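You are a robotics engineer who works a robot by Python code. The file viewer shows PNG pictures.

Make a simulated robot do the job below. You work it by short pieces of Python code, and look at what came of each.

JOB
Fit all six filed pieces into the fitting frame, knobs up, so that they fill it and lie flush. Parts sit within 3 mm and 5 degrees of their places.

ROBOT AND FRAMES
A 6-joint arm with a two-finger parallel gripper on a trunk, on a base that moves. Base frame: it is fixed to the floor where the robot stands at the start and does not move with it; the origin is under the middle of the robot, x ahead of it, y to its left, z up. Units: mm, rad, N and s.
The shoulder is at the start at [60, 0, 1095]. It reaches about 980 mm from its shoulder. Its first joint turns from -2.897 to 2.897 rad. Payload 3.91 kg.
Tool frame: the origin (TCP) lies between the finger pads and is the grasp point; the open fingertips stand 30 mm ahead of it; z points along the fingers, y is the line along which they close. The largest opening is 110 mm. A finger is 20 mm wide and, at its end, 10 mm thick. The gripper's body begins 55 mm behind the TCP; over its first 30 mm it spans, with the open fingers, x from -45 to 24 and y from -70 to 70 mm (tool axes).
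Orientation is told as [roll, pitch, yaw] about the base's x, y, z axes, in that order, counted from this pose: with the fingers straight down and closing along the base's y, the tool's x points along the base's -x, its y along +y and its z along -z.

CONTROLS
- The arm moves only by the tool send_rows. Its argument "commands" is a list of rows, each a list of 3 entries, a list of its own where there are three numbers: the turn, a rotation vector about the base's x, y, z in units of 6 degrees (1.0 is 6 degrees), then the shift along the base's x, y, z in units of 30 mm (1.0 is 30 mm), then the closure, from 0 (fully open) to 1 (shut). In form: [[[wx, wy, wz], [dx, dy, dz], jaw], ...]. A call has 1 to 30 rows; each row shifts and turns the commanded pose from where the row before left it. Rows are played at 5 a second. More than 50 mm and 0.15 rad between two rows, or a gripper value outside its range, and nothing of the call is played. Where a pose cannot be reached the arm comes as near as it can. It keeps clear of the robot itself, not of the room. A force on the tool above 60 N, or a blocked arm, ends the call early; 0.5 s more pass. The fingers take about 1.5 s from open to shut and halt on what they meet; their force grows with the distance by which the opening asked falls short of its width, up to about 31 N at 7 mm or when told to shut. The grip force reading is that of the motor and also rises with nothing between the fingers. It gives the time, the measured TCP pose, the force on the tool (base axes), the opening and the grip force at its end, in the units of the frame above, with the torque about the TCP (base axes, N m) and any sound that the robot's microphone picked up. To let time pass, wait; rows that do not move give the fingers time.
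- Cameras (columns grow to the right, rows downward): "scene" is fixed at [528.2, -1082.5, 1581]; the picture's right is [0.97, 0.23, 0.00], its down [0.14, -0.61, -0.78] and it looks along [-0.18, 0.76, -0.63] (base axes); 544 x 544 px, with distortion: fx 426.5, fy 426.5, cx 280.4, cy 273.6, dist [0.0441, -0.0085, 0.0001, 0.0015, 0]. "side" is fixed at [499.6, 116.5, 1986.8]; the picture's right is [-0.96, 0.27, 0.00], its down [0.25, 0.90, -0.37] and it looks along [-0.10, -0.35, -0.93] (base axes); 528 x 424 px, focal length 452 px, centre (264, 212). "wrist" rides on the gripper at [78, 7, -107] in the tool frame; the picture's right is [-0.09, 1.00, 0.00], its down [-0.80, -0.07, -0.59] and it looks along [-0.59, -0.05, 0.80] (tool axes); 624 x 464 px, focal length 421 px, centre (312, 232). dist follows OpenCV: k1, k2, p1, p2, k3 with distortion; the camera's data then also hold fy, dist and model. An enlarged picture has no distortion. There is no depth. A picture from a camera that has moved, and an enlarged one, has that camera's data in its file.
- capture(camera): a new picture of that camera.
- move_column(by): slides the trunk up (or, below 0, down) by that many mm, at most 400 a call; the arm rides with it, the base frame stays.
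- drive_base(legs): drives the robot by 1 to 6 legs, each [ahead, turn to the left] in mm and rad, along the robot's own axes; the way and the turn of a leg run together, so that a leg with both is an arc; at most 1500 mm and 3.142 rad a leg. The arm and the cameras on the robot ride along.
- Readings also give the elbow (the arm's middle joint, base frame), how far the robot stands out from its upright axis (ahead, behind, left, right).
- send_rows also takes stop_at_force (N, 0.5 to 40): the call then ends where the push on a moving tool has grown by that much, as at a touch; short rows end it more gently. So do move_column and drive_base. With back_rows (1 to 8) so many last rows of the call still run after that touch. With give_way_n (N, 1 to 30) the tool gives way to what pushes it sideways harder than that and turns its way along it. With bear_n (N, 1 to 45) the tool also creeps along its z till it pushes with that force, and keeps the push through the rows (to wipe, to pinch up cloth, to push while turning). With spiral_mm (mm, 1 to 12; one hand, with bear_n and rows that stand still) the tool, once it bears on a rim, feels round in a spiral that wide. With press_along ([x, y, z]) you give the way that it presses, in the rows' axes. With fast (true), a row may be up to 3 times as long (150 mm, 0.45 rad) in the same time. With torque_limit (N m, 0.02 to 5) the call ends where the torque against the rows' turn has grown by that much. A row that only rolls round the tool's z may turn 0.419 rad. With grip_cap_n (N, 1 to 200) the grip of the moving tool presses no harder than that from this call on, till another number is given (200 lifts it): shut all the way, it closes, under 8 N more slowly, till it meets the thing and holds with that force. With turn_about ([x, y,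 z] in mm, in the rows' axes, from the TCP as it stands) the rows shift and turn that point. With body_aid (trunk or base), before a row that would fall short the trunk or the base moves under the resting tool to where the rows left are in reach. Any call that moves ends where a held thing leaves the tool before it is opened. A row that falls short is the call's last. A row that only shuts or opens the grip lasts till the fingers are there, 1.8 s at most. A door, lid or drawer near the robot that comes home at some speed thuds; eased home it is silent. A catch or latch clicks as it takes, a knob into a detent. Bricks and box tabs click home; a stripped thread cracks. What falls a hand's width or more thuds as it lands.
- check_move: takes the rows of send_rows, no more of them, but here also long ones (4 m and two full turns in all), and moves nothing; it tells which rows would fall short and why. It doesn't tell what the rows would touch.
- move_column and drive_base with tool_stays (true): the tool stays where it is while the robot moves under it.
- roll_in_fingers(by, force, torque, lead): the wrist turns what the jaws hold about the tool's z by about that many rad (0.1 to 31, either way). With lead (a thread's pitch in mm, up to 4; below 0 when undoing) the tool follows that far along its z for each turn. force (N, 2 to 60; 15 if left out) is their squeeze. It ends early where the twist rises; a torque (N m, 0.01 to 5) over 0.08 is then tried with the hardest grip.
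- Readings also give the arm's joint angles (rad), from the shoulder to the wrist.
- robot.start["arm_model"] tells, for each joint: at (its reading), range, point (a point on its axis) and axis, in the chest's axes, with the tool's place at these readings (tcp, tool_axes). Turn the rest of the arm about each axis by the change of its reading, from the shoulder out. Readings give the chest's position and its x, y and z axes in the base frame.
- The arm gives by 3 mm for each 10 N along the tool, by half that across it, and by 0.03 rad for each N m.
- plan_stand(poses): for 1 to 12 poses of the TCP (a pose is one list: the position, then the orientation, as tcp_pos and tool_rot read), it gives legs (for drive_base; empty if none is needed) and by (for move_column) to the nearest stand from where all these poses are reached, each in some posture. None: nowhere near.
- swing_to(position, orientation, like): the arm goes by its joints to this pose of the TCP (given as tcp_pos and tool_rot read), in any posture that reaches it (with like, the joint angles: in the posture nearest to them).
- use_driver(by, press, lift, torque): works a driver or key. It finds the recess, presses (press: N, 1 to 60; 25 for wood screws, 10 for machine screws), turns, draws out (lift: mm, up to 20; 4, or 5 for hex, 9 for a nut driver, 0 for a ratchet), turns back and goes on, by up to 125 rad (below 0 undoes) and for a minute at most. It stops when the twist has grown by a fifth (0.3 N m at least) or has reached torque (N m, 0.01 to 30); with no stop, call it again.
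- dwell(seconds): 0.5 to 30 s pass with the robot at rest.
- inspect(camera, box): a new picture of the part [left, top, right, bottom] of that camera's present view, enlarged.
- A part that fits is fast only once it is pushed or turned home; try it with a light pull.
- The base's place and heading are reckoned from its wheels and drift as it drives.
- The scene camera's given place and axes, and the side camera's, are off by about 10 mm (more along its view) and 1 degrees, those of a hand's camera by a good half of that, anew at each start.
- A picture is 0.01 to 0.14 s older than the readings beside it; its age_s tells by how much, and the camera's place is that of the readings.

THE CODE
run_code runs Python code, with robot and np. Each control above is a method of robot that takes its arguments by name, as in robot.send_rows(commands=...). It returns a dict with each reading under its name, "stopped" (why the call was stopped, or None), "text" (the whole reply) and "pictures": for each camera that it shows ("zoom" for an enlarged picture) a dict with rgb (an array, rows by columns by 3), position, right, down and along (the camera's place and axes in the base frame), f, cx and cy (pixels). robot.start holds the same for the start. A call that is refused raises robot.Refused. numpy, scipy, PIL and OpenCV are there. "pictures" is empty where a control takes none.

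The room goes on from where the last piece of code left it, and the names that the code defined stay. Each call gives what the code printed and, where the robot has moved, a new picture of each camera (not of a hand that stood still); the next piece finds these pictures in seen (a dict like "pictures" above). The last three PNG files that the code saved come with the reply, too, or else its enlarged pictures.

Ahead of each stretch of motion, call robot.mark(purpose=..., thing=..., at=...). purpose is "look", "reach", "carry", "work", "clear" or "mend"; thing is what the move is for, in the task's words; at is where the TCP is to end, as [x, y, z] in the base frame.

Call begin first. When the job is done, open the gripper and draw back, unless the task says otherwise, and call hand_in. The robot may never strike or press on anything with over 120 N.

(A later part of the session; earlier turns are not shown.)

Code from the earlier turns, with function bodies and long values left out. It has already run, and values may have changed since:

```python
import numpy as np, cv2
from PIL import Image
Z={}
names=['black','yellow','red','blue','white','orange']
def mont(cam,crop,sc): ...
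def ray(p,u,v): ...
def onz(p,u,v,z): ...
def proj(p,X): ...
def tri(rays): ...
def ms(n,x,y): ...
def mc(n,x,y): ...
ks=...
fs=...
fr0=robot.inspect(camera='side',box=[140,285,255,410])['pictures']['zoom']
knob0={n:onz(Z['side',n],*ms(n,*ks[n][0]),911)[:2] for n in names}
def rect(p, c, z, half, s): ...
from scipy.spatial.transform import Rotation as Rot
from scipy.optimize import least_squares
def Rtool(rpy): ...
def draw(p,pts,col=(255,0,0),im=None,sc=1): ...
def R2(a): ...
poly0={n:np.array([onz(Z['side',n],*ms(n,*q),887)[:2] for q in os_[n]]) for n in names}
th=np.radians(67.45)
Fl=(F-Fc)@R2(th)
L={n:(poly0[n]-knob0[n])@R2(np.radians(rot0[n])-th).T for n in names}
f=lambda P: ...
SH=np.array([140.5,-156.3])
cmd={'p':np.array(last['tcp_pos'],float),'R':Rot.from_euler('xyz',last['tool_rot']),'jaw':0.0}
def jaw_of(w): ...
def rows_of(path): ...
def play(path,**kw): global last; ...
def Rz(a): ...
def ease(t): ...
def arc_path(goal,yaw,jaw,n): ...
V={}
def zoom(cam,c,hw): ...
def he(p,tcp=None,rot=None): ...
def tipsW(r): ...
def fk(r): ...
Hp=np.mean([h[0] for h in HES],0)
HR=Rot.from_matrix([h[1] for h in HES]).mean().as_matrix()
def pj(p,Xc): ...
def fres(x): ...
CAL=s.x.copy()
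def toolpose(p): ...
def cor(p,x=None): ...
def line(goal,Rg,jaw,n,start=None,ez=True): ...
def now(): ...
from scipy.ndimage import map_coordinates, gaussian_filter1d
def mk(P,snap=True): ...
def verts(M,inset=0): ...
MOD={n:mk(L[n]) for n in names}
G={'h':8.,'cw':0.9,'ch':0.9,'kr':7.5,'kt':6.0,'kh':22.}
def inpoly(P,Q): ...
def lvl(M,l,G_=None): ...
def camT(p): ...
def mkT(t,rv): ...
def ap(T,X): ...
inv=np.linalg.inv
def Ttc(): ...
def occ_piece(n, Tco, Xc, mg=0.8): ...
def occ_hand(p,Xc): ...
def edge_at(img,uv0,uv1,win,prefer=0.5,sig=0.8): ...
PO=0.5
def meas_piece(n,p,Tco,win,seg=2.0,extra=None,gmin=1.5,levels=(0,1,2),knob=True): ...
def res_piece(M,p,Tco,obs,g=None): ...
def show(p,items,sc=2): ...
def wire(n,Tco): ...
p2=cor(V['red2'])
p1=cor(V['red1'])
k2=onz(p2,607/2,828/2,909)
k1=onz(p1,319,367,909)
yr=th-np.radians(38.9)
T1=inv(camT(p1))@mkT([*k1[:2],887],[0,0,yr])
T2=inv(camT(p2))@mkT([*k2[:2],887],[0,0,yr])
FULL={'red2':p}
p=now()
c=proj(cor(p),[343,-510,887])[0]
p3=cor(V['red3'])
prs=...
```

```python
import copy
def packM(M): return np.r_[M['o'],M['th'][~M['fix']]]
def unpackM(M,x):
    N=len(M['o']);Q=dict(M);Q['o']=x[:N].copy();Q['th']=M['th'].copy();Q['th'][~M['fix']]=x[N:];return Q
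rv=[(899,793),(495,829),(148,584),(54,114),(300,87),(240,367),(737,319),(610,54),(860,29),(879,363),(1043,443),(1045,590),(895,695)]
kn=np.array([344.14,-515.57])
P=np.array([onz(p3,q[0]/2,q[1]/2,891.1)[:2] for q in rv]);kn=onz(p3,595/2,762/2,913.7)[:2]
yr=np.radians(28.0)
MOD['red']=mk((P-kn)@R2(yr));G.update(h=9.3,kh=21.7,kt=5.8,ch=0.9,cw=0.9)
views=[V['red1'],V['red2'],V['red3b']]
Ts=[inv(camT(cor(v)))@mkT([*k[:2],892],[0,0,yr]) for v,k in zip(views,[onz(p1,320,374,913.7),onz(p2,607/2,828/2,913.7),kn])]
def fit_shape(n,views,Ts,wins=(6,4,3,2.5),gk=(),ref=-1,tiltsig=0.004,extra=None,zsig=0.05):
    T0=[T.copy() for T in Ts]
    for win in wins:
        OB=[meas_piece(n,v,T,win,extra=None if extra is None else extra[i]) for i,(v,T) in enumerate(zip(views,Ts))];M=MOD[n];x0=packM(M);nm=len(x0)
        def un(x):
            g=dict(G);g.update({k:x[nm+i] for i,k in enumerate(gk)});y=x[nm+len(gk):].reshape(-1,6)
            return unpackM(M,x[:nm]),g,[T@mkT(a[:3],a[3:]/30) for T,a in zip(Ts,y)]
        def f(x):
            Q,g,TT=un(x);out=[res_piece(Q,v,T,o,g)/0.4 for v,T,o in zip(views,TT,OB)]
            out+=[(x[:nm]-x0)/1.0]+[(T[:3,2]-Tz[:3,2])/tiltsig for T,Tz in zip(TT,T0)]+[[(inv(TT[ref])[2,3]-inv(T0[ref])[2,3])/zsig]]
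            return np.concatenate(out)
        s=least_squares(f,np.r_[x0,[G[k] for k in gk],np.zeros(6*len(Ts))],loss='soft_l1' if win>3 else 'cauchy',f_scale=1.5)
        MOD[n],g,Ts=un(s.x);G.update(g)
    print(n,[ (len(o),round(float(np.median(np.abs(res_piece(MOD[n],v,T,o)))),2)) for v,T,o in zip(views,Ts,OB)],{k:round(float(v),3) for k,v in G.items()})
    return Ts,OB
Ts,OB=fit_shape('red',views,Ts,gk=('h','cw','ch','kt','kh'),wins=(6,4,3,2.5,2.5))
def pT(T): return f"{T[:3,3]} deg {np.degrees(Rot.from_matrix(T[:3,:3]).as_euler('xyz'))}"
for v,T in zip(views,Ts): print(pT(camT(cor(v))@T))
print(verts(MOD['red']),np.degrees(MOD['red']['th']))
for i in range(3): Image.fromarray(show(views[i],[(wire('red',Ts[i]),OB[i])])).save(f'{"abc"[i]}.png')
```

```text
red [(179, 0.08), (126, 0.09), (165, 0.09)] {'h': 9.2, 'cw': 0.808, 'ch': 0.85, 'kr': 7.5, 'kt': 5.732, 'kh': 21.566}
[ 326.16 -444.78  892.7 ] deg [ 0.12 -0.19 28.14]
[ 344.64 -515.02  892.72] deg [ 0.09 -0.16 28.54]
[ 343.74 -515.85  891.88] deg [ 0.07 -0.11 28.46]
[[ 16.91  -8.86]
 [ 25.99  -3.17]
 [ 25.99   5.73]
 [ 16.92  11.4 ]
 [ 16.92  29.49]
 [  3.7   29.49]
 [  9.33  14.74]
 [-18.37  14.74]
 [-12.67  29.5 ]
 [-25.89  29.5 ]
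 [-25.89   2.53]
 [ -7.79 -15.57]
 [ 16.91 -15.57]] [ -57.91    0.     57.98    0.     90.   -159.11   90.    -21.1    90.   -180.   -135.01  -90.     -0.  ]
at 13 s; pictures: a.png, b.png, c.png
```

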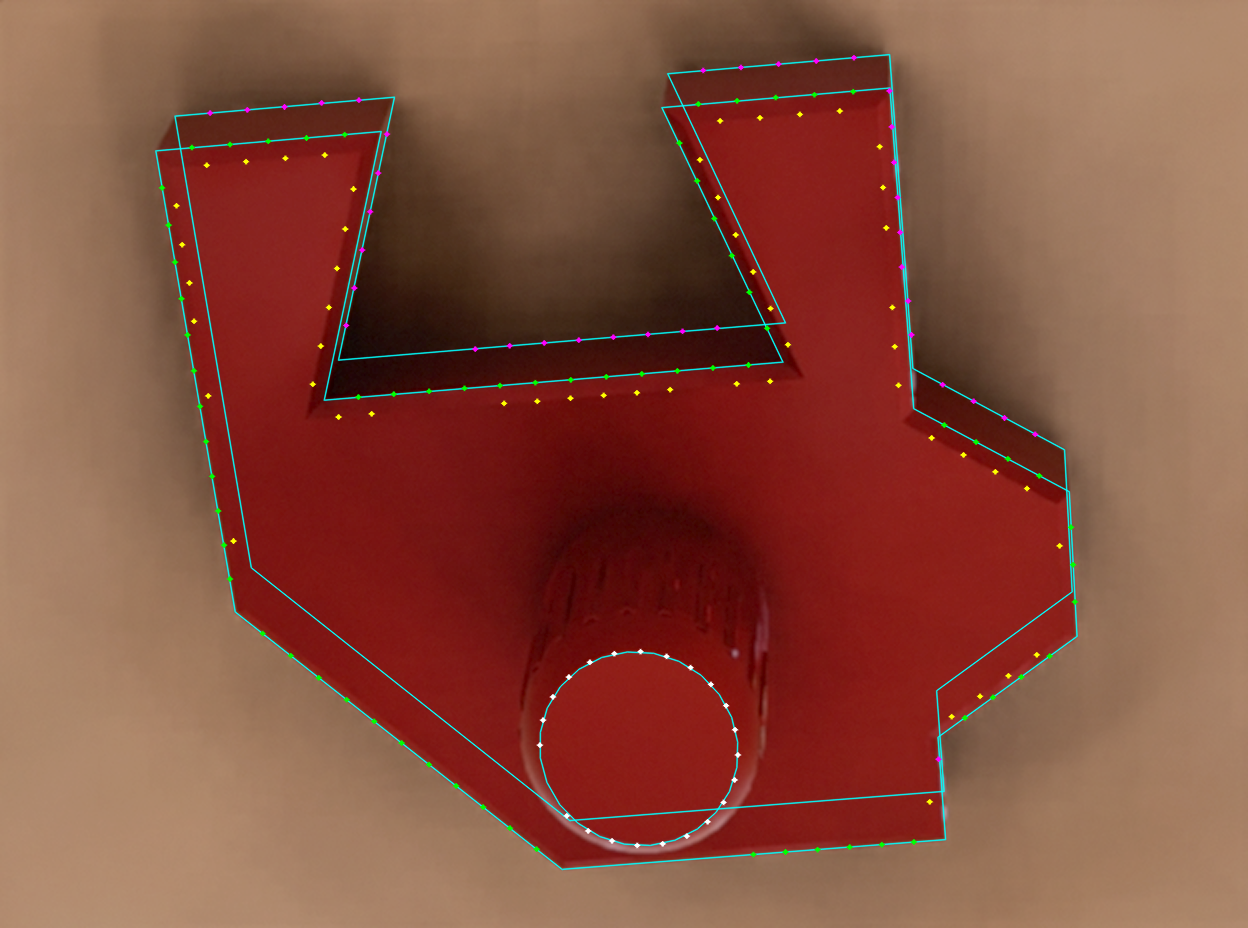

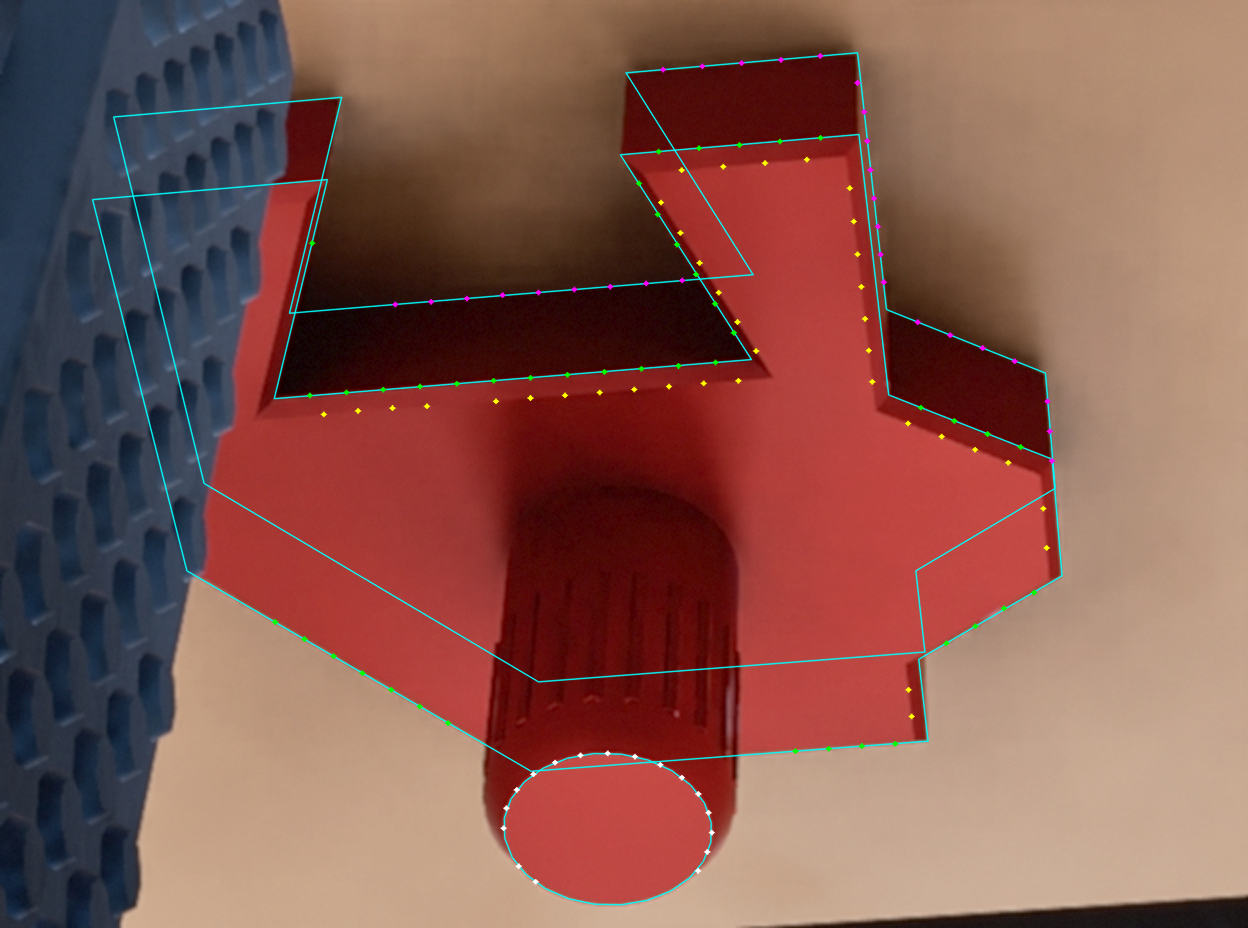

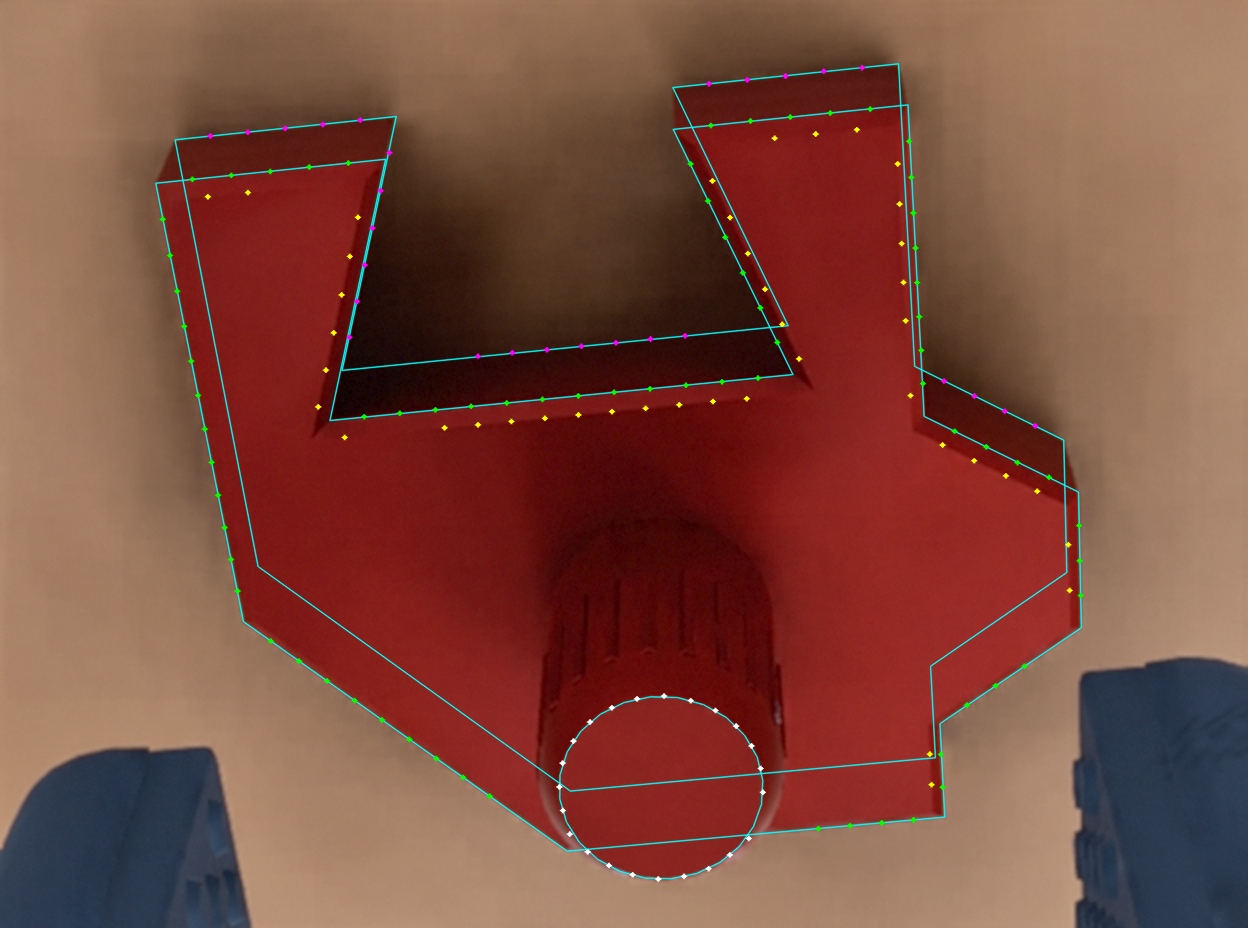

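```python
PV={'red':(views,Ts)}
cmd['R']=Rot.from_euler('xyz',[0.0045,0.0006,np.radians(-62)+0.001])
goal=cmd['p']+np.array([-0.49,1.56,-24.6])
path=line(goal,np.radians(-62),jaw_of(28),4)
path+=[(goal,path[-1][1],1.0)]
r=play(path)
p=now()
def fit_pose(n,v,T,wins=(8,5,3,2.5),extra=None,tiltsig=0.01,zsig=2,quiet=False):
    T0=T.copy();vs=v if isinstance(v,list) else [v]
    for win in wins:
        OB=[meas_piece(n,q,T,win,extra=extra) for q in vs]
        def f(x):
            TT=T@mkT(x[:3],x[3:]/30)
            return np.concatenate([res_piece(MOD[n],q,TT,o)/0.4 for q,o in zip(vs,OB)]+[(TT[:3,2]-T0[:3,2])/(tiltsig/(1 if win<4 else 8)),[(inv(TT)[2,3]-inv(T0)[2,3])/zsig]])
        s=least_squares(f,np.zeros(6),loss='soft_l1' if win>3 else 'cauchy',f_scale=1.5);T=T@mkT(s.x[:3],s.x[3:]/30)
    rr=np.concatenate([res_piece(MOD[n],q,T,o) for q,o in zip(vs,OB)])
    if not quiet: print(n,'n',len(rr),'med',np.median(np.abs(rr)).round(2))
    return T,OB
V['red4']=zoom('wrist',(306,148),104)
Tg,OB=fit_pose('red',V['red4'],inv(Ttc())@mkT([0,0,-24.6],[0,0,0])@mkT(-(Ttc()@Ts[2])[:3,3]*[1,1,0],[0,0,0])@Ttc()@Ts[2],wins=(12,8,5,3,2.5))
print(pT(Ttc()@Ts[2]));print(pT(Ttc()@Tg));print(pT(camT(cor(p))@Tg))
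Image.fromarray(show(V['red4'],[(wire('red',Tg),OB[0])])).save('a.png')
```

```text
t 14.5 stopped None | cmd [ 344.81 -515.94  925.4 ] [0.0, 0.0, -1.0821] | tcp [344.3, -516.1, 924.5] [-0.001, 0.001, -1.086] F [-0.6, -0.7, 0.4] T [-0.01, 0.02, 0.01] w 12.5 30.6
cam-tcp [ 345.28 -515.75  925.29] [-0.0044, -0.0019, -1.0876] fk [ 344.54 -516.64  924.03] [-0.0013, 0.0004, -1.0888]
red n 165 med 0.11
[ 1.54  0.08 57.71] deg [-180.     -0.11   89.64]
[ 0.46  0.09 33.03] deg [-179.86    0.36   88.83]
[ 345.05 -515.42  892.26] deg [ 0.04 -0.1  28.86]
at 15 s; pictures: scene, wrist, side, a.png
```

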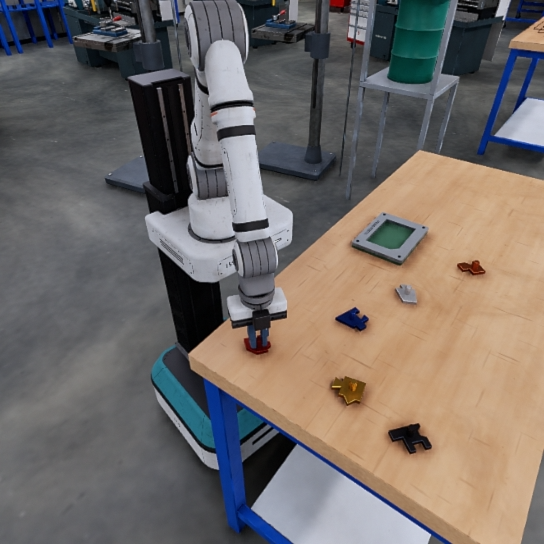

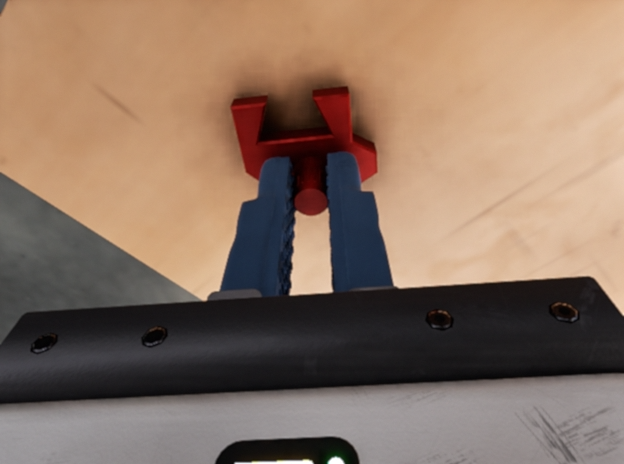

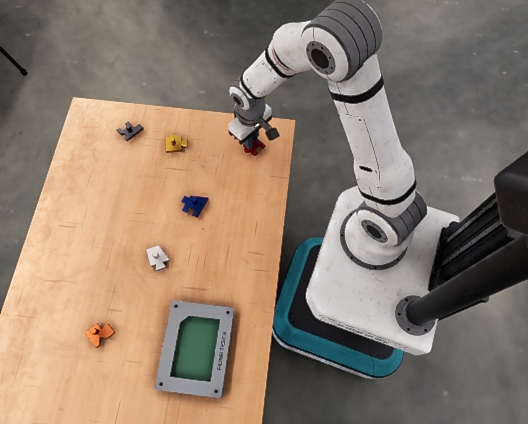

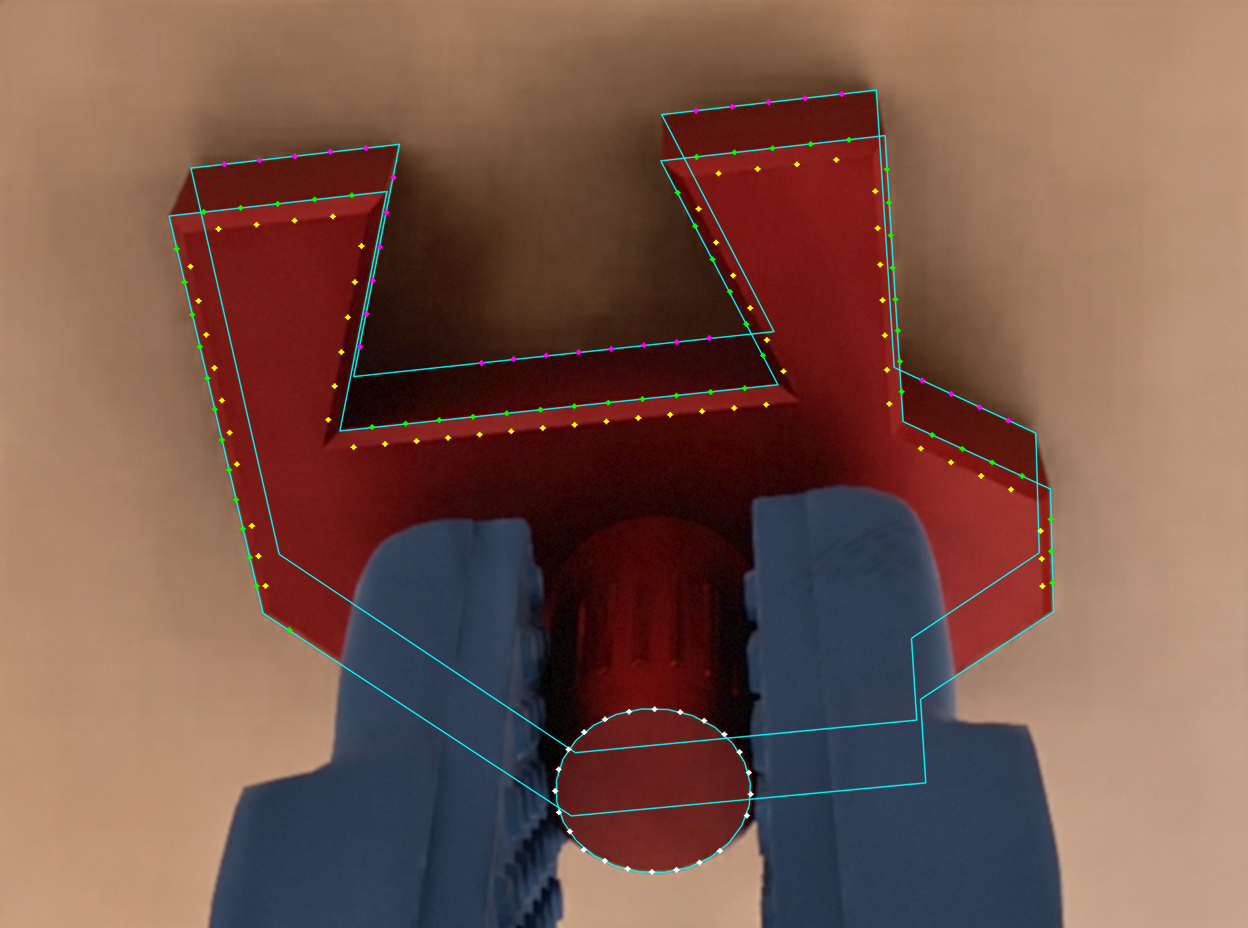

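```python
def adj(p,x):
    q=dict(p);C=Rot.from_rotvec(x[3:6]).as_matrix()@camT(p)[:3,:3];q['position']=np.array(p['position'])+x[:3];q['right'],q['down'],q['along']=C.T;return q
pts=[(Z['side',n],ms(n,*ks[n][0]),Z['scene',n],mc(n,*ks[n][1])) for n in names]+[(fr0,fs[k][0],Z['scene','frame'],fs[k][1]) for k in 'ABCDE']
def f(x):
    out=[]
    X=np.c_[x[12:34].reshape(11,2),np.r_[np.full(6,913.6),np.full(5,x[34])]]
    for (pa,ua,pb,ub),Q in zip(pts,X): out+=list((proj(adj(pa,x[:6]),Q)[0]-ua))+list((proj(adj(pb,x[6:12]),Q)[0]-ub))
    out+=list((X[2,:2]-[326.3,-444.6])/0.5)
    out+=list((proj(adj(V['sc2'],x[6:12]),[344.3,-515.4,913.6])[0]-[271,364])/2)
    out+=list((X[3,:2]-onz(cor({**V['red1'],'f':421.3,'cx':312,'cy':232}),623,155,913.6)[:2])/5)
    return np.r_[out,x[:3]/12,x[3:6]/0.015,x[6:9]/12,x[9:12]/0.015]
x0=np.r_[np.zeros(12),np.array([knob0[n] for n in names]).ravel(),poly0['frame'].ravel(),900]
s=least_squares(f,x0);FX=s.x[:12];print(s.x[:12],s.x[34]);print(s.fun)
XY=s.x[12:34].reshape(11,2);print(XY)
KN=dict(zip(names,XY[:6]));F=XY[6:];e=np.roll(F,-1,0)-F;print(np.linalg.norm(e,axis=1),np.degrees(np.arctan2(e[:,1],e[:,0])))
V['fr_sd']=zoom('side',(196,349),52);V['fr_sc']=zoom('scene',(390,238),45)
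print(np.abs(V['fr_sc']['rgb'].astype(int)-Z['scene','frame']['rgb']).mean())
```

```text
[ -3.29  -9.78  -8.65  -0.01   0.01  -0.01  -8.45 -15.77  14.09  -0.01  -0.01  -0.01] 899.1670540144129
[ 0.33  0.3   0.12  0.21 -0.07 -0.7   0.16 -0.5  -0.29  0.05  0.34 -0.43 -0.31  0.21 -0.38  0.14  0.47  0.32  0.27  0.59 -0.15 -0.18 -0.06 -0.36 -0.68 -0.13
 -0.41 -0.35  0.76 -0.13  0.57  0.1   0.87  0.14  0.48  0.48 -1.38  0.53 -0.99  0.2   0.48 -0.47  0.44 -0.41 -0.68 -0.48 -1.18  0.7   0.6   0.36 -0.27 -0.82
 -0.72 -0.37  0.58 -0.37 -0.7  -1.31  1.17 -0.38 -0.54 -0.56]
[[ 658.59 -648.25]
 [ 551.3  -576.5 ]
 [ 325.96 -444.84]
 [ 533.04 -387.29]
 [ 657.34 -270.71]
 [ 828.11 -128.93]
 [ 681.69   15.34]
 [ 596.99   50.64]
 [ 542.9   -76.52]
 [ 610.93 -104.98]
 [ 635.09  -94.92]]
[ 91.76 138.19  73.74  26.17 119.7 ] [ 157.37 -113.04  -22.7    22.61   67.09]
1.3697657601643598
at 15 s; pictures: 053_zoom.png, 054_zoom.png
```

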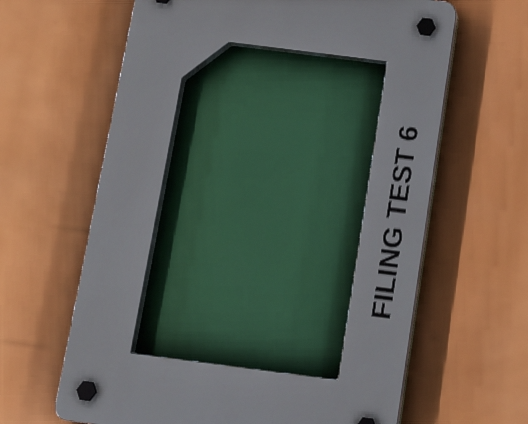

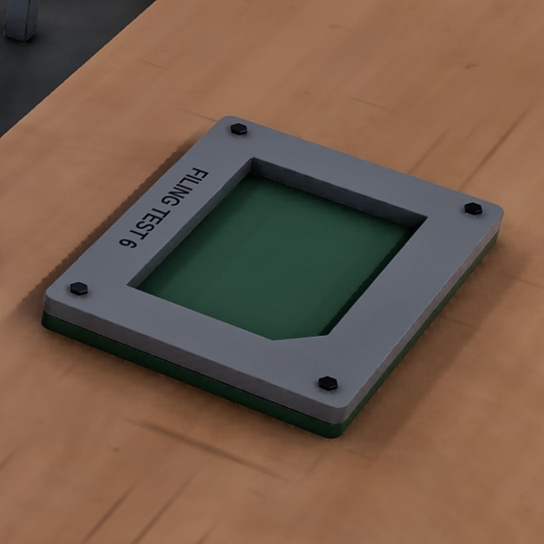

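```python
TWF=mkT([612.3,-30.6,899.6],[0,0,np.radians(67.2)])
def hop(goal,yaw,jaw,zc,n,lead=0.12,tail=0.0,jaw_after=0.0):
    # rise first, travel round the shoulder, come down to goal
    p0=cmd['p'];a=p0[:2]-SH;b=np.array(goal[:2])-SH
    y0=cmd['R'].as_euler('xyz')[2];tilt=(cmd['R']*Rz(-y0)).as_rotvec();out=[]
    for i in range(1,n+1):
        t=i/n;s=ease(np.clip((t-lead)/(1-lead-tail),0,1))
        xy=p0[:2]+(np.array(goal[:2])-p0[:2])*s
        z=p0[2]+(zc-p0[2])*ease(min(1,t/(lead*2.4)))+(goal[2]-zc)*ease(np.clip((t-0.6)/0.4,0,1))
        out.append((np.r_[xy,z],Rot.from_rotvec(tilt*(1-s))*Rz(y0+(yaw-y0)*s),jaw if t>jaw_after else cmd['jaw']))
    return out
tg=ap(TWF,np.array([-42.6,-29.7,33]))
robot.mark(purpose='carry',thing='red filed piece',at=[float(x) for x in tg])
path=hop(ap(TWF,np.array([-46,-8,85])),np.radians(-23.5),1.0,990,22)
print(robot.check_move(commands=rows_of(path))['text'])
r=play(path);p=now();FULL['f1']=p
```

```text
every row is in reach
t 19.2 stopped None | cmd [601.85 -76.11 984.6 ] [0.0, 0.0, -0.4102] | tcp [601.8, -76.1, 984.8] [-0.004, 0.002, -0.415] F [0.3, -0.1, -0.8] T [-0.01, 0.02, 0.0] w 12.5 31.3
cam-tcp [602.67 -76.64 983.93] [-0.0057, 0.0015, -0.4145] fk [601.98 -77.14 983.56] [-0.0035, 0.0021, -0.415]
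at 19 s; pictures: scene, wrist, side
```

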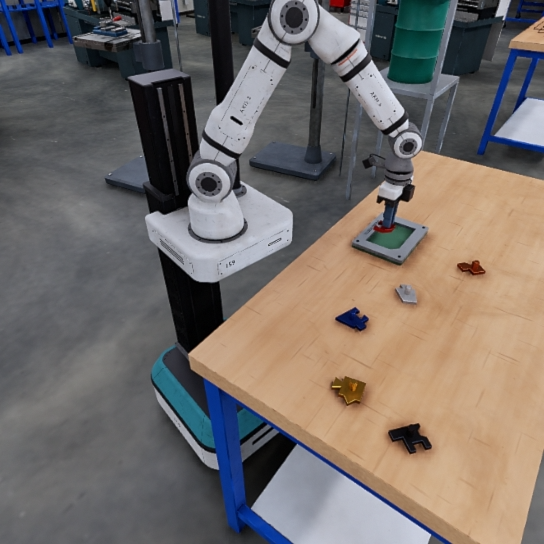

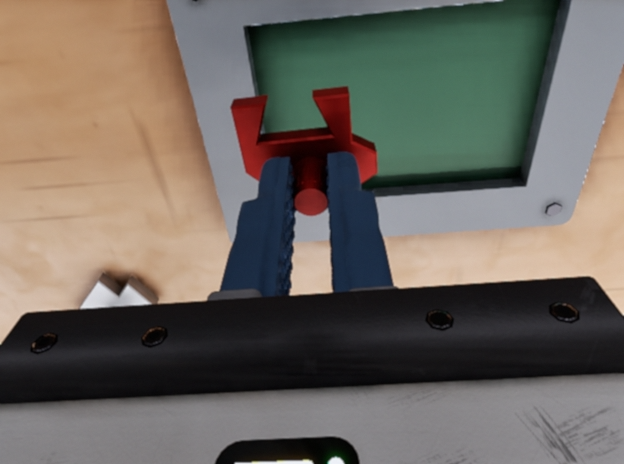

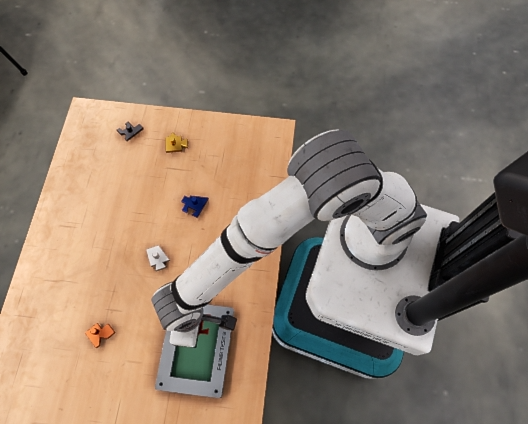

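```python
def tiles(us=(80,232,388,544),vs=(59,172,262),hw=80):
    return [zoom('wrist',(u,v),hw) for v in vs for u in us]
TL={'f1':tiles()}
V['red5']=zoom('wrist',(306,148),104)
V['sc_f1']=zoom('scene',(390,236),45)
Image.fromarray(np.vstack([np.hstack([TL['f1'][1]['rgb'],TL['f1'][3]['rgb']]),np.hstack([TL['f1'][5]['rgb'],TL['f1'][7]['rgb']])])).save('a.png')
Image.fromarray(show(V['sc_f1'],[])).save('b.png')
Tg,OB=fit_pose('red',V['red5'],Tg);print(pT(Ttc()@Tg));print(pT(camT(cor(p))@Tg))
```

```text
red n 166 med 0.2
[ 0.41  0.07 33.  ] deg [179.98   0.25  88.85]
[602.21 -76.57 950.93] deg [ 0.07  0.07 67.4 ]
at 19 s; pictures: a.png, b.png
```

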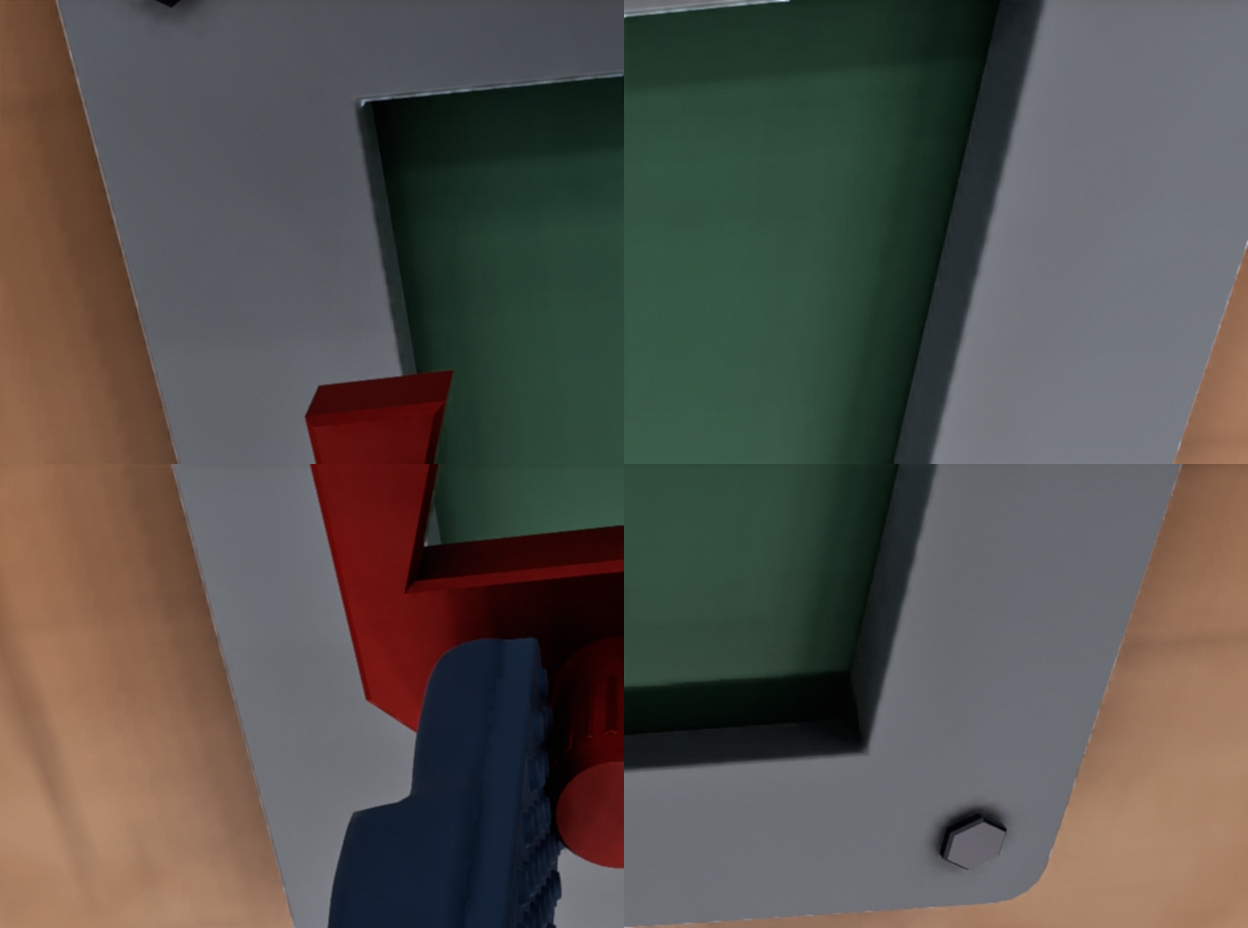

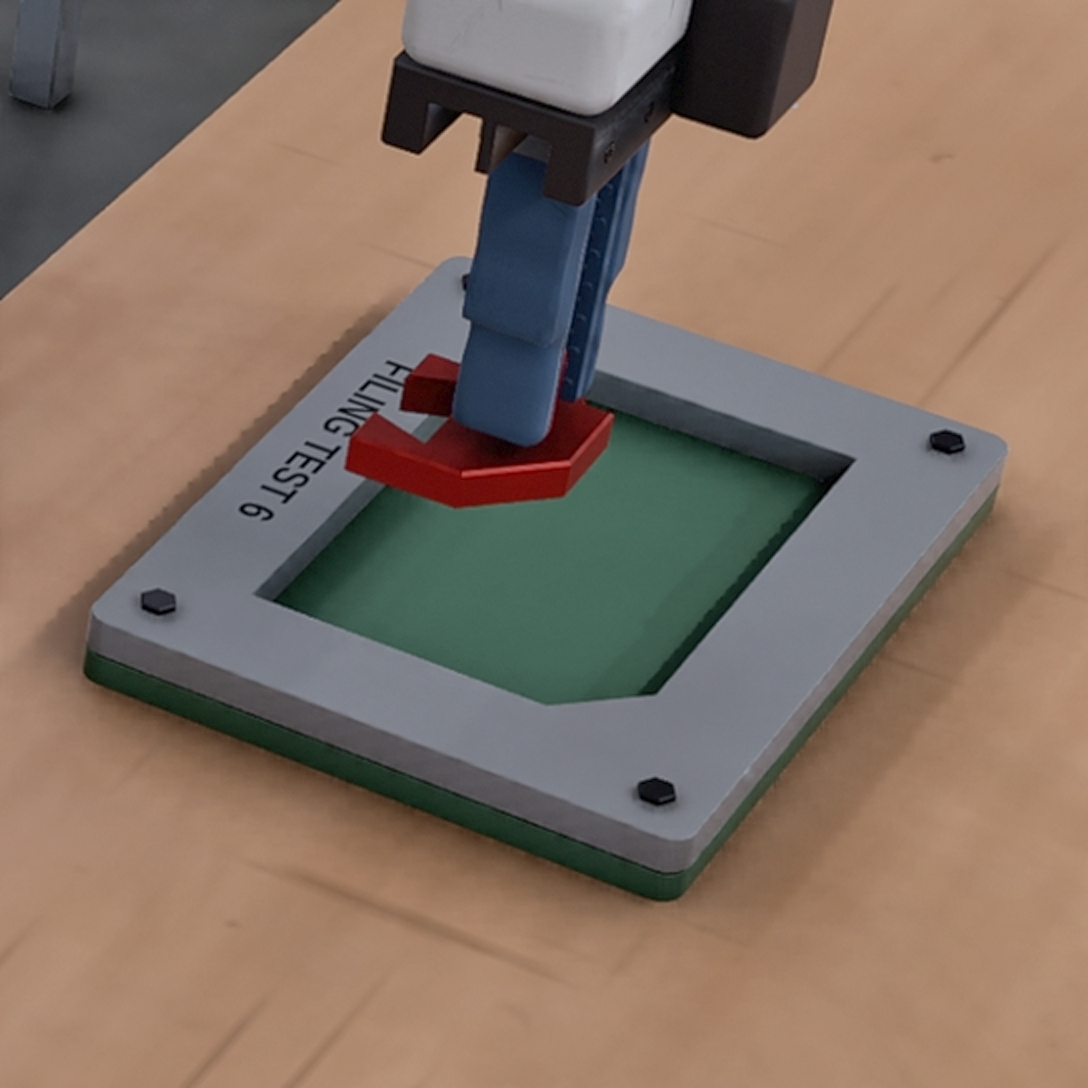

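```python
FP={'a':69.1,'b':45.8,'c':18.5,'d':9.5,'A':99.1,'B':75.8,'r':0.35}
def fpoly(fp,off=0):
    a,b=fp['a']+off,fp['b']+off;c=fp['c']+off*0.586
    return np.array([[a,-b],[a,b],[-a,b],[-a,-b+c],[-a+c,-b]])
def flines(fp):
    # kinds: 0 pocket top (wall seen), 1 pocket silhouette, 2 pocket floor line, 3 outer silhouette
    Ls={};r=fp['r']
    for k,(off,z) in enumerate([(r*0.4,-r*0.4),(0,-r),(0,-fp['d'])]):
        P=fpoly(fp,off)
        for i in range(5): Ls[i,k]=np.array([[*P[i],z],[*P[(i+1)%5],z]])
    A,B=fp['A'],fp['B'];P=np.array([[A,-B],[A,B],[-A,B],[-A,-B]])
    for i in range(4): Ls[i,3]=np.array([[*P[i],-r],[*P[(i+1)%4],-r]])
    return Ls
def meas_frame(p,Tcf,win,occ=(),seg=4,gmin=1.5):
    img=p['rgb'].astype(np.float32);C=inv(Tcf)[:3,3];obs=[];Ls=flines(FP)
    for (i,k),(A,B) in Ls.items():
        t=(B-A);ln=np.linalg.norm(t);no=np.array([t[1],-t[0],0])/ln;dist=no@(C-A)
        if k in(0,2):
            if dist>0: continue
            u0=pj(p,ap(Tcf,Ls[i,0]));u2=pj(p,ap(Tcf,Ls[i,2]));tt=u0[1]-u0[0];tt/=np.linalg.norm(tt)
            if k==0 and abs(np.array([-tt[1],tt[0]])@(u2-u0).mean(0))<max(5,1.5*win): continue
        if k==1 and dist<0: continue
        if k==3 and dist>0: continue
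        mg=8 if k==3 else 2;m=int((ln-2*mg)/seg);X=A+np.linspace(mg/ln,1-mg/ln,m+1)[:,None]*t;Xc=ap(Tcf,X)
        uv=pj(p,Xc);H_,W_=img.shape[:2]
        hid=(uv[:,0]<3)|(uv[:,0]>W_-3)|(uv[:,1]<3)|(uv[:,1]>H_-3)|(Xc[:,2]<10)
        if hid.all(): continue
        hid|=occ_hand(p,Xc)
        if k==2: Q=X+(C-X)*((0-X[:,2])/(C[2]-X[:,2]))[:,None];hid|=~inpoly(fpoly(FP,0.05),Q[:,:2])
        for n,T in occ: hid|=occ_by(n,T,Xc)
        for j in range(m):
            if hid[j] or hid[j+1]: continue
            e=edge_at(img,uv[j],uv[j+1],win)
            if e and e[1]>gmin: obs.append((i,k,*e[0],e[1]))
    return np.array(obs).reshape(-1,5)
def occ_by(n,Tco,Xc,mg=0.5):
    Ti=inv(Tco);X=ap(Ti,Xc);C=Ti[:3,3];hid=np.zeros(len(X),bool);P=verts(MOD[n],-mg)
    for z in np.linspace(0,G['kh'],12):
        s=(z-X[:,2])/(C[2]-X[:,2]);Q=X+(C-X)*s[:,None];hid|=(np.hypot(Q[:,0],Q[:,1])<G['kr']+1)&(s>0)
    for z in np.linspace(-G['h'],-G['ch'],8):
        s=(z-X[:,2])/(C[2]-X[:,2]);Q=X+(C-X)*s[:,None];hid|=inpoly(P,Q[:,:2])&(z-X[:,2]>0.5)
    return hid
def res_frame(fp,p,Tcf,obs):
    if len(obs)==0: return np.zeros(0)
    Ls=flines(fp);E=np.array([Ls[int(i),int(k)] for i,k in obs[:,:2]]);A,B=pj(p,ap(Tcf,E[:,0])),pj(p,ap(Tcf,E[:,1]))
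    t=B-A;t/=np.linalg.norm(t,axis=1)[:,None];d=obs[:,2:4]-A
    return (t[:,0]*d[:,1]-t[:,1]*d[:,0])*np.where(obs[:,1]==0,0.35,1)
def fwire(T): return [ap(T,l) for (i,k),l in flines(FP).items() if k>0]
def fit_fpose(vs,T,wins=(20,10,5,3),occ=(),tiltsig=0.004,zsig=2,quiet=False):
    T0=T.copy()
    for win in wins:
        OB=[meas_frame(q,T,win,occ) for q in vs]
        def f(x):
            TT=T@mkT(x[:3],x[3:]/80)
            return np.concatenate([res_frame(FP,q,TT,o)/max(0.5,win/5) for q,o in zip(vs,OB)]+[(TT[:3,2]-T0[:3,2])/tiltsig,[(inv(TT)[2,3]-inv(T0)[2,3])/zsig]])
        s=least_squares(f,np.zeros(6),loss='soft_l1' if win>3 else 'cauchy',f_scale=1.5);T=T@mkT(s.x[:3],s.x[3:]/80)
    rr=np.concatenate([res_frame(FP,q,T,o) for q,o in zip(vs,OB)])
    if not quiet: print('frame n',len(rr),'med',np.median(np.abs(rr)).round(2))
    return T,OB
pc=cor(p);Cc=onz(pc,244.3,25.5,899.6);Ac=onz(pc,526.6,186.7,899.6);print(Cc,Ac,np.linalg.norm(Cc-Ac))
dd=Ac-Cc;TWF=mkT((Cc+Ac)/2,[0,0,np.arctan2(dd[1],dd[0])+np.arctan2(45.8,69.1)]);print(pT(TWF))
Tf1,OB=fit_fpose(TL['f1'],inv(camT(pc))@TWF,occ=[('red',Tg)],wins=(10,6,4))
print(pT(camT(pc)@Tf1))
def showt(ts,OB,T,idx): 
    a=[show(ts[i],[(fwire(T),OB[i])],1) for i in idx];return np.vstack([np.hstack(a[:2]),np.hstack(a[2:])])
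Image.fromarray(showt(TL['f1'],OB,Tf1,(1,3,5,7))).save('a.png')
TW0=mkT([612.3,-30.6,899.2],[0,0,np.radians(67.2)])
Tsc,O1=fit_fpose([V['fr_sc']],inv(camT(adj(V['fr_sc'],FX[6:])))@TW0,wins=(5,3))
Tsd,O2=fit_fpose([V['fr_sd'],Z['side','frame']],inv(camT(adj(V['fr_sd'],FX[:6])))@TW0,wins=(5,3))
Image.fromarray(show(V['fr_sc'],[(fwire(Tsc),O1[0])])).save('b.png')
Image.fromarray(show(V['fr_sd'],[(fwire(Tsd),O2[0])])).save('c.png')
```

```text
[549.75 -80.79 899.6 ] [689.85   7.27 899.6 ] 165.47896314333155
[619.8  -36.76 899.6 ] deg [ 0.    0.   65.69]
frame n 160 med 0.49
[619.71 -37.24 899.35] deg [-0.02 -0.18 66.  ]
frame n 232 med 0.23
frame n 361 med 0.4
at 19 s; pictures: a.png, b.png, c.png
```

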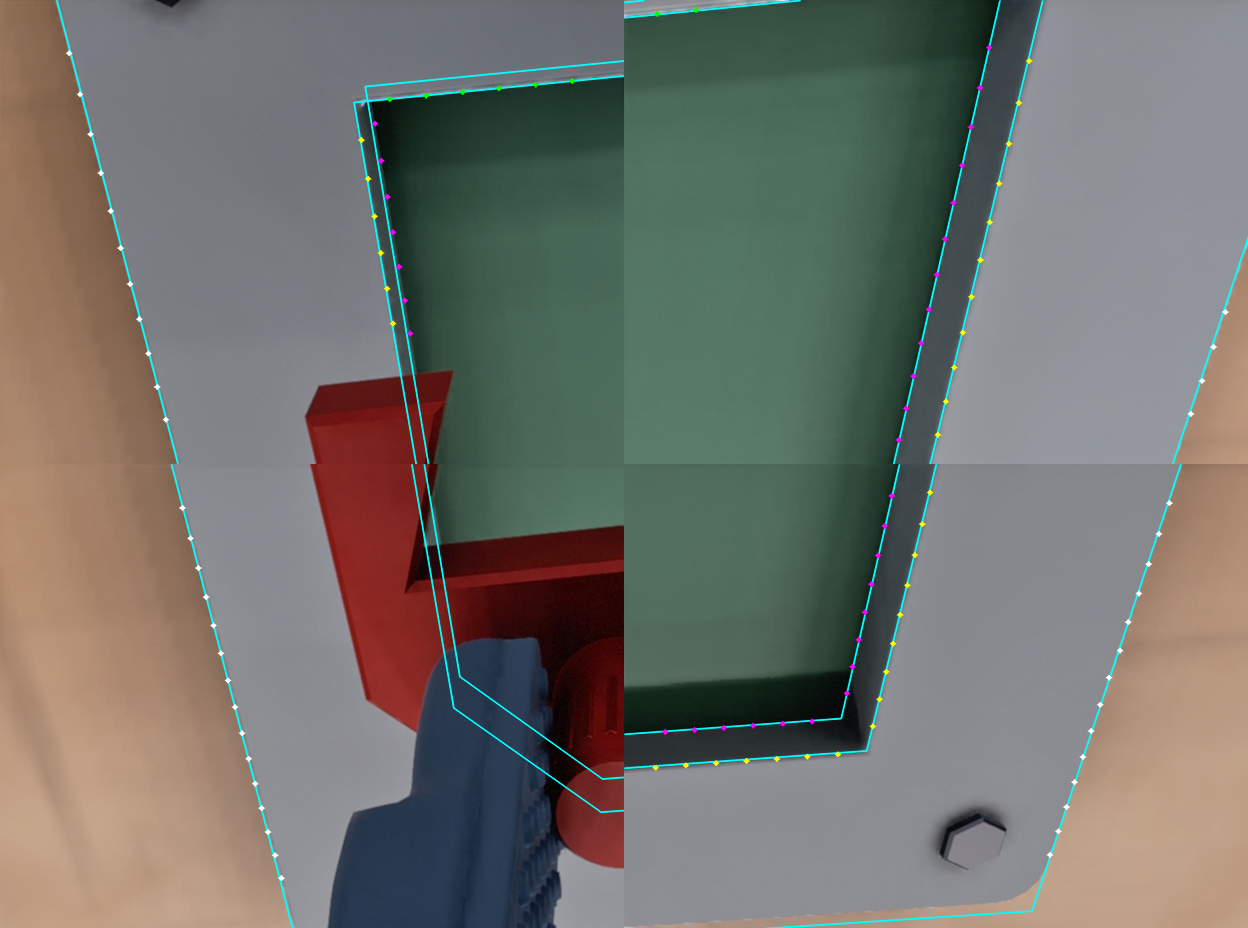

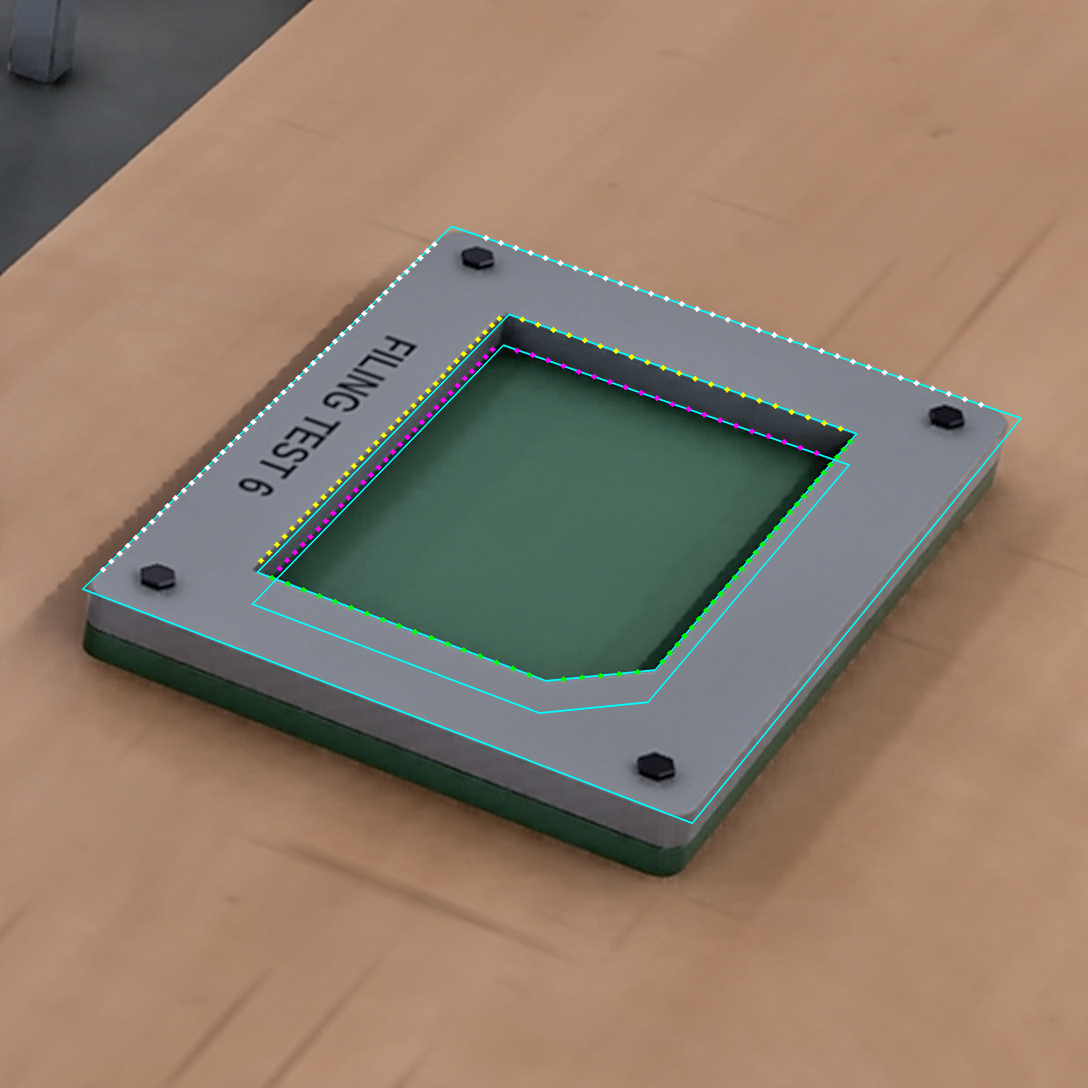

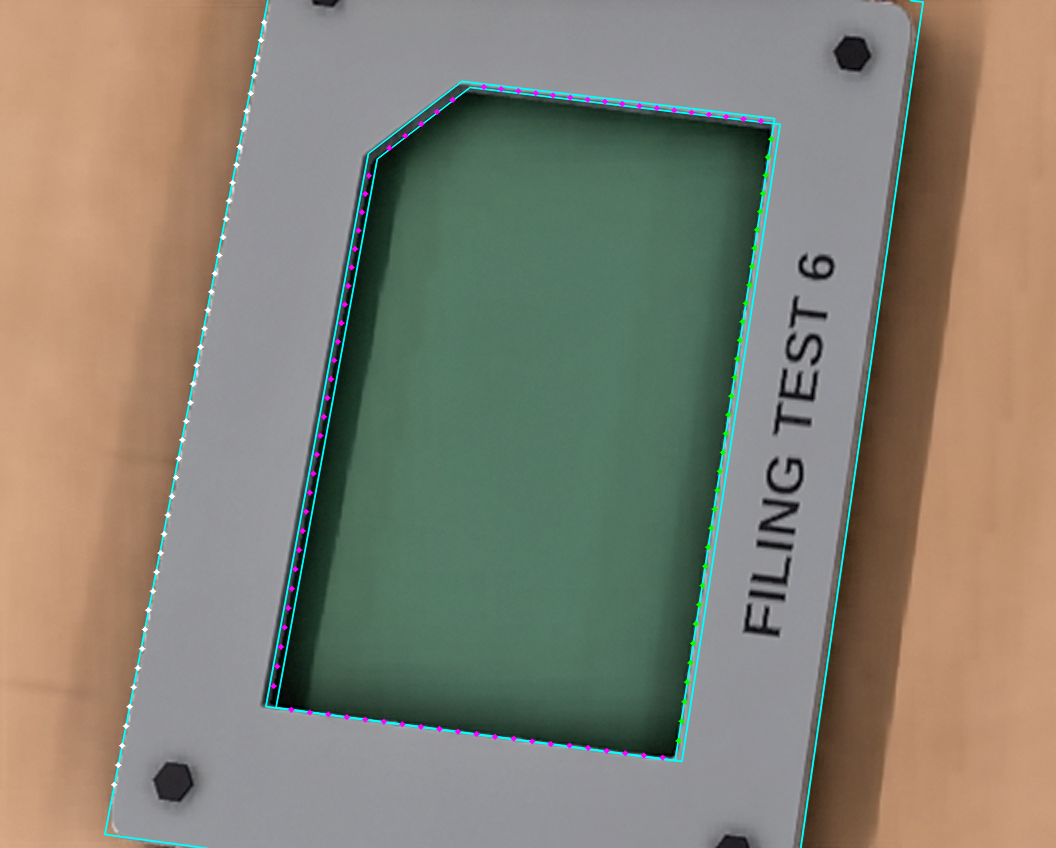

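```python
FP.update(B=74.0,a=68.8,A=98.8,b=45.7)
Tf1,OB=fit_fpose(TL['f1'],Tf1,occ=[('red',Tg)],wins=(8,6,4))
Tsc,O1=fit_fpose([V['fr_sc']],inv(camT(adj(V['fr_sc'],FX[6:])))@TW0,wins=(5,3))
Tsd,O2=fit_fpose([V['fr_sd'],Z['side','frame']],inv(camT(adj(V['fr_sd'],FX[:6])))@TW0,wins=(3,))
sets=[(TL['f1'],[('red',Tg)]),([V['fr_sc'],Z['scene','frame']],[]),([V['fr_sd'],Z['side','frame']],[])];TT=[Tf1,Tsc,Tsd]
keys=['b','c','d','A','B','r']
for win in (4,3,2.5):
    OBS=[[meas_frame(q,T,win if k==0 else 2,oc) for q in vs] for k,((vs,oc),T) in enumerate(zip(sets,TT))]
    def un(x):
        fp=dict(FP);fp.update(zip(keys,x));return fp,[T@mkT(a[:3],a[3:]/80) for T,a in zip(TT,x[6:].reshape(-1,6))]
    def f(x):
        fp,T_=un(x);return np.concatenate([res_frame(fp,q,T,o)/0.4 for (vs,_),T,O in zip(sets,T_,OBS) for q,o in zip(vs,O)]+[x[6:]/5])
    s=least_squares(f,np.r_[[FP[k] for k in keys],np.zeros(18)],loss='cauchy',f_scale=1.5);fp,TT=un(s.x);FP.update(fp)
    print({k:round(float(v),3) for k,v in FP.items()},np.median(np.abs(s.fun))*0.4)
Tf1,Tsc,Tsd=TT;print(pT(camT(pc)@Tf1),pT(camT(adj(V['fr_sc'],FX[6:]))@Tsc),pT(camT(adj(V['fr_sd'],FX[:6]))@Tsd))
def summ(vs,O,T):
    o=np.concatenate(O);r=np.concatenate([res_frame(FP,q,T,oo) for q,oo in zip(vs,O)])
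    print({(int(i),int(k)):(int(((o[:,0]==i)&(o[:,1]==k)).sum()),round(float(np.median(r[(o[:,0]==i)&(o[:,1]==k)])),2)) for i,k in sorted(set(map(tuple,o[:,:2])))})
for (vs,_),T,O in zip(sets,TT,OBS): summ(vs,O,T)
Tfr=inv(Tf1)@Tg;print('red in frame',pT(Tfr))
Image.fromarray(show(V['sc_f1'],[(fwire(Tsc)+wire('red',Tsc@Tfr),[])],4)[500:1500,400:1600]).save('b.png')
Image.fromarray(showt(TL['f1'],OBS[0],Tf1,(1,3,5,7))).save('a.png')
```

```text
frame n 190 med 0.41
frame n 232 med 0.14
frame n 353 med 0.23
{'a': 68.8, 'b': 45.957, 'c': 18.483, 'd': 9.148, 'A': 99.48, 'B': 74.604, 'r': 0.638} 0.10079981002055227
{'a': 68.8, 'b': 45.956, 'c': 18.48, 'd': 9.145, 'A': 99.491, 'B': 74.61, 'r': 0.645} 0.09801521311145578
{'a': 68.8, 'b': 45.956, 'c': 18.48, 'd': 9.145, 'A': 99.491, 'B': 74.61, 'r': 0.645} 0.0984183662486302
[619.94 -37.12 899.1 ] deg [ 0.38 -0.16 66.05] [612.07 -34.99 902.37] deg [-0.02  0.04 67.04] [611.78 -29.48 905.76] deg [ 0.44 -0.01 67.08]
{(0, 0): (20, -0.01), (0, 2): (20, 0.02), (0, 3): (20, 0.03), (1, 1): (23, -0.01), (2, 0): (6, 0.24), (2, 2): (7, -0.11), (2, 3): (31, 0.07), (3, 3): (32, -0.1), (4, 0): (16, 0.06), (4, 2): (16, 0.1)}
{(0, 0): (44, -0.15), (0, 2): (40, -0.13), (0, 3): (66, 0.09), (1, 0): (66, -0.02), (1, 2): (60, 0.08), (1, 3): (90, -0.04), (2, 1): (34, -0.03), (3, 1): (10, 0.03), (4, 1): (56, 0.01)}
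{(0, 1): (42, 0.13), (0, 3): (33, -0.3), (1, 1): (66, -0.0), (2, 2): (24, -0.07), (2, 3): (33, 0.03), (3, 2): (10, -0.04), (3, 3): (87, 0.17), (4, 2): (56, -0.21)}
red in frame [-43.11   0.54  51.95] deg [-0.3   0.24  1.35]
at 19 s; pictures: b.png, a.png
```

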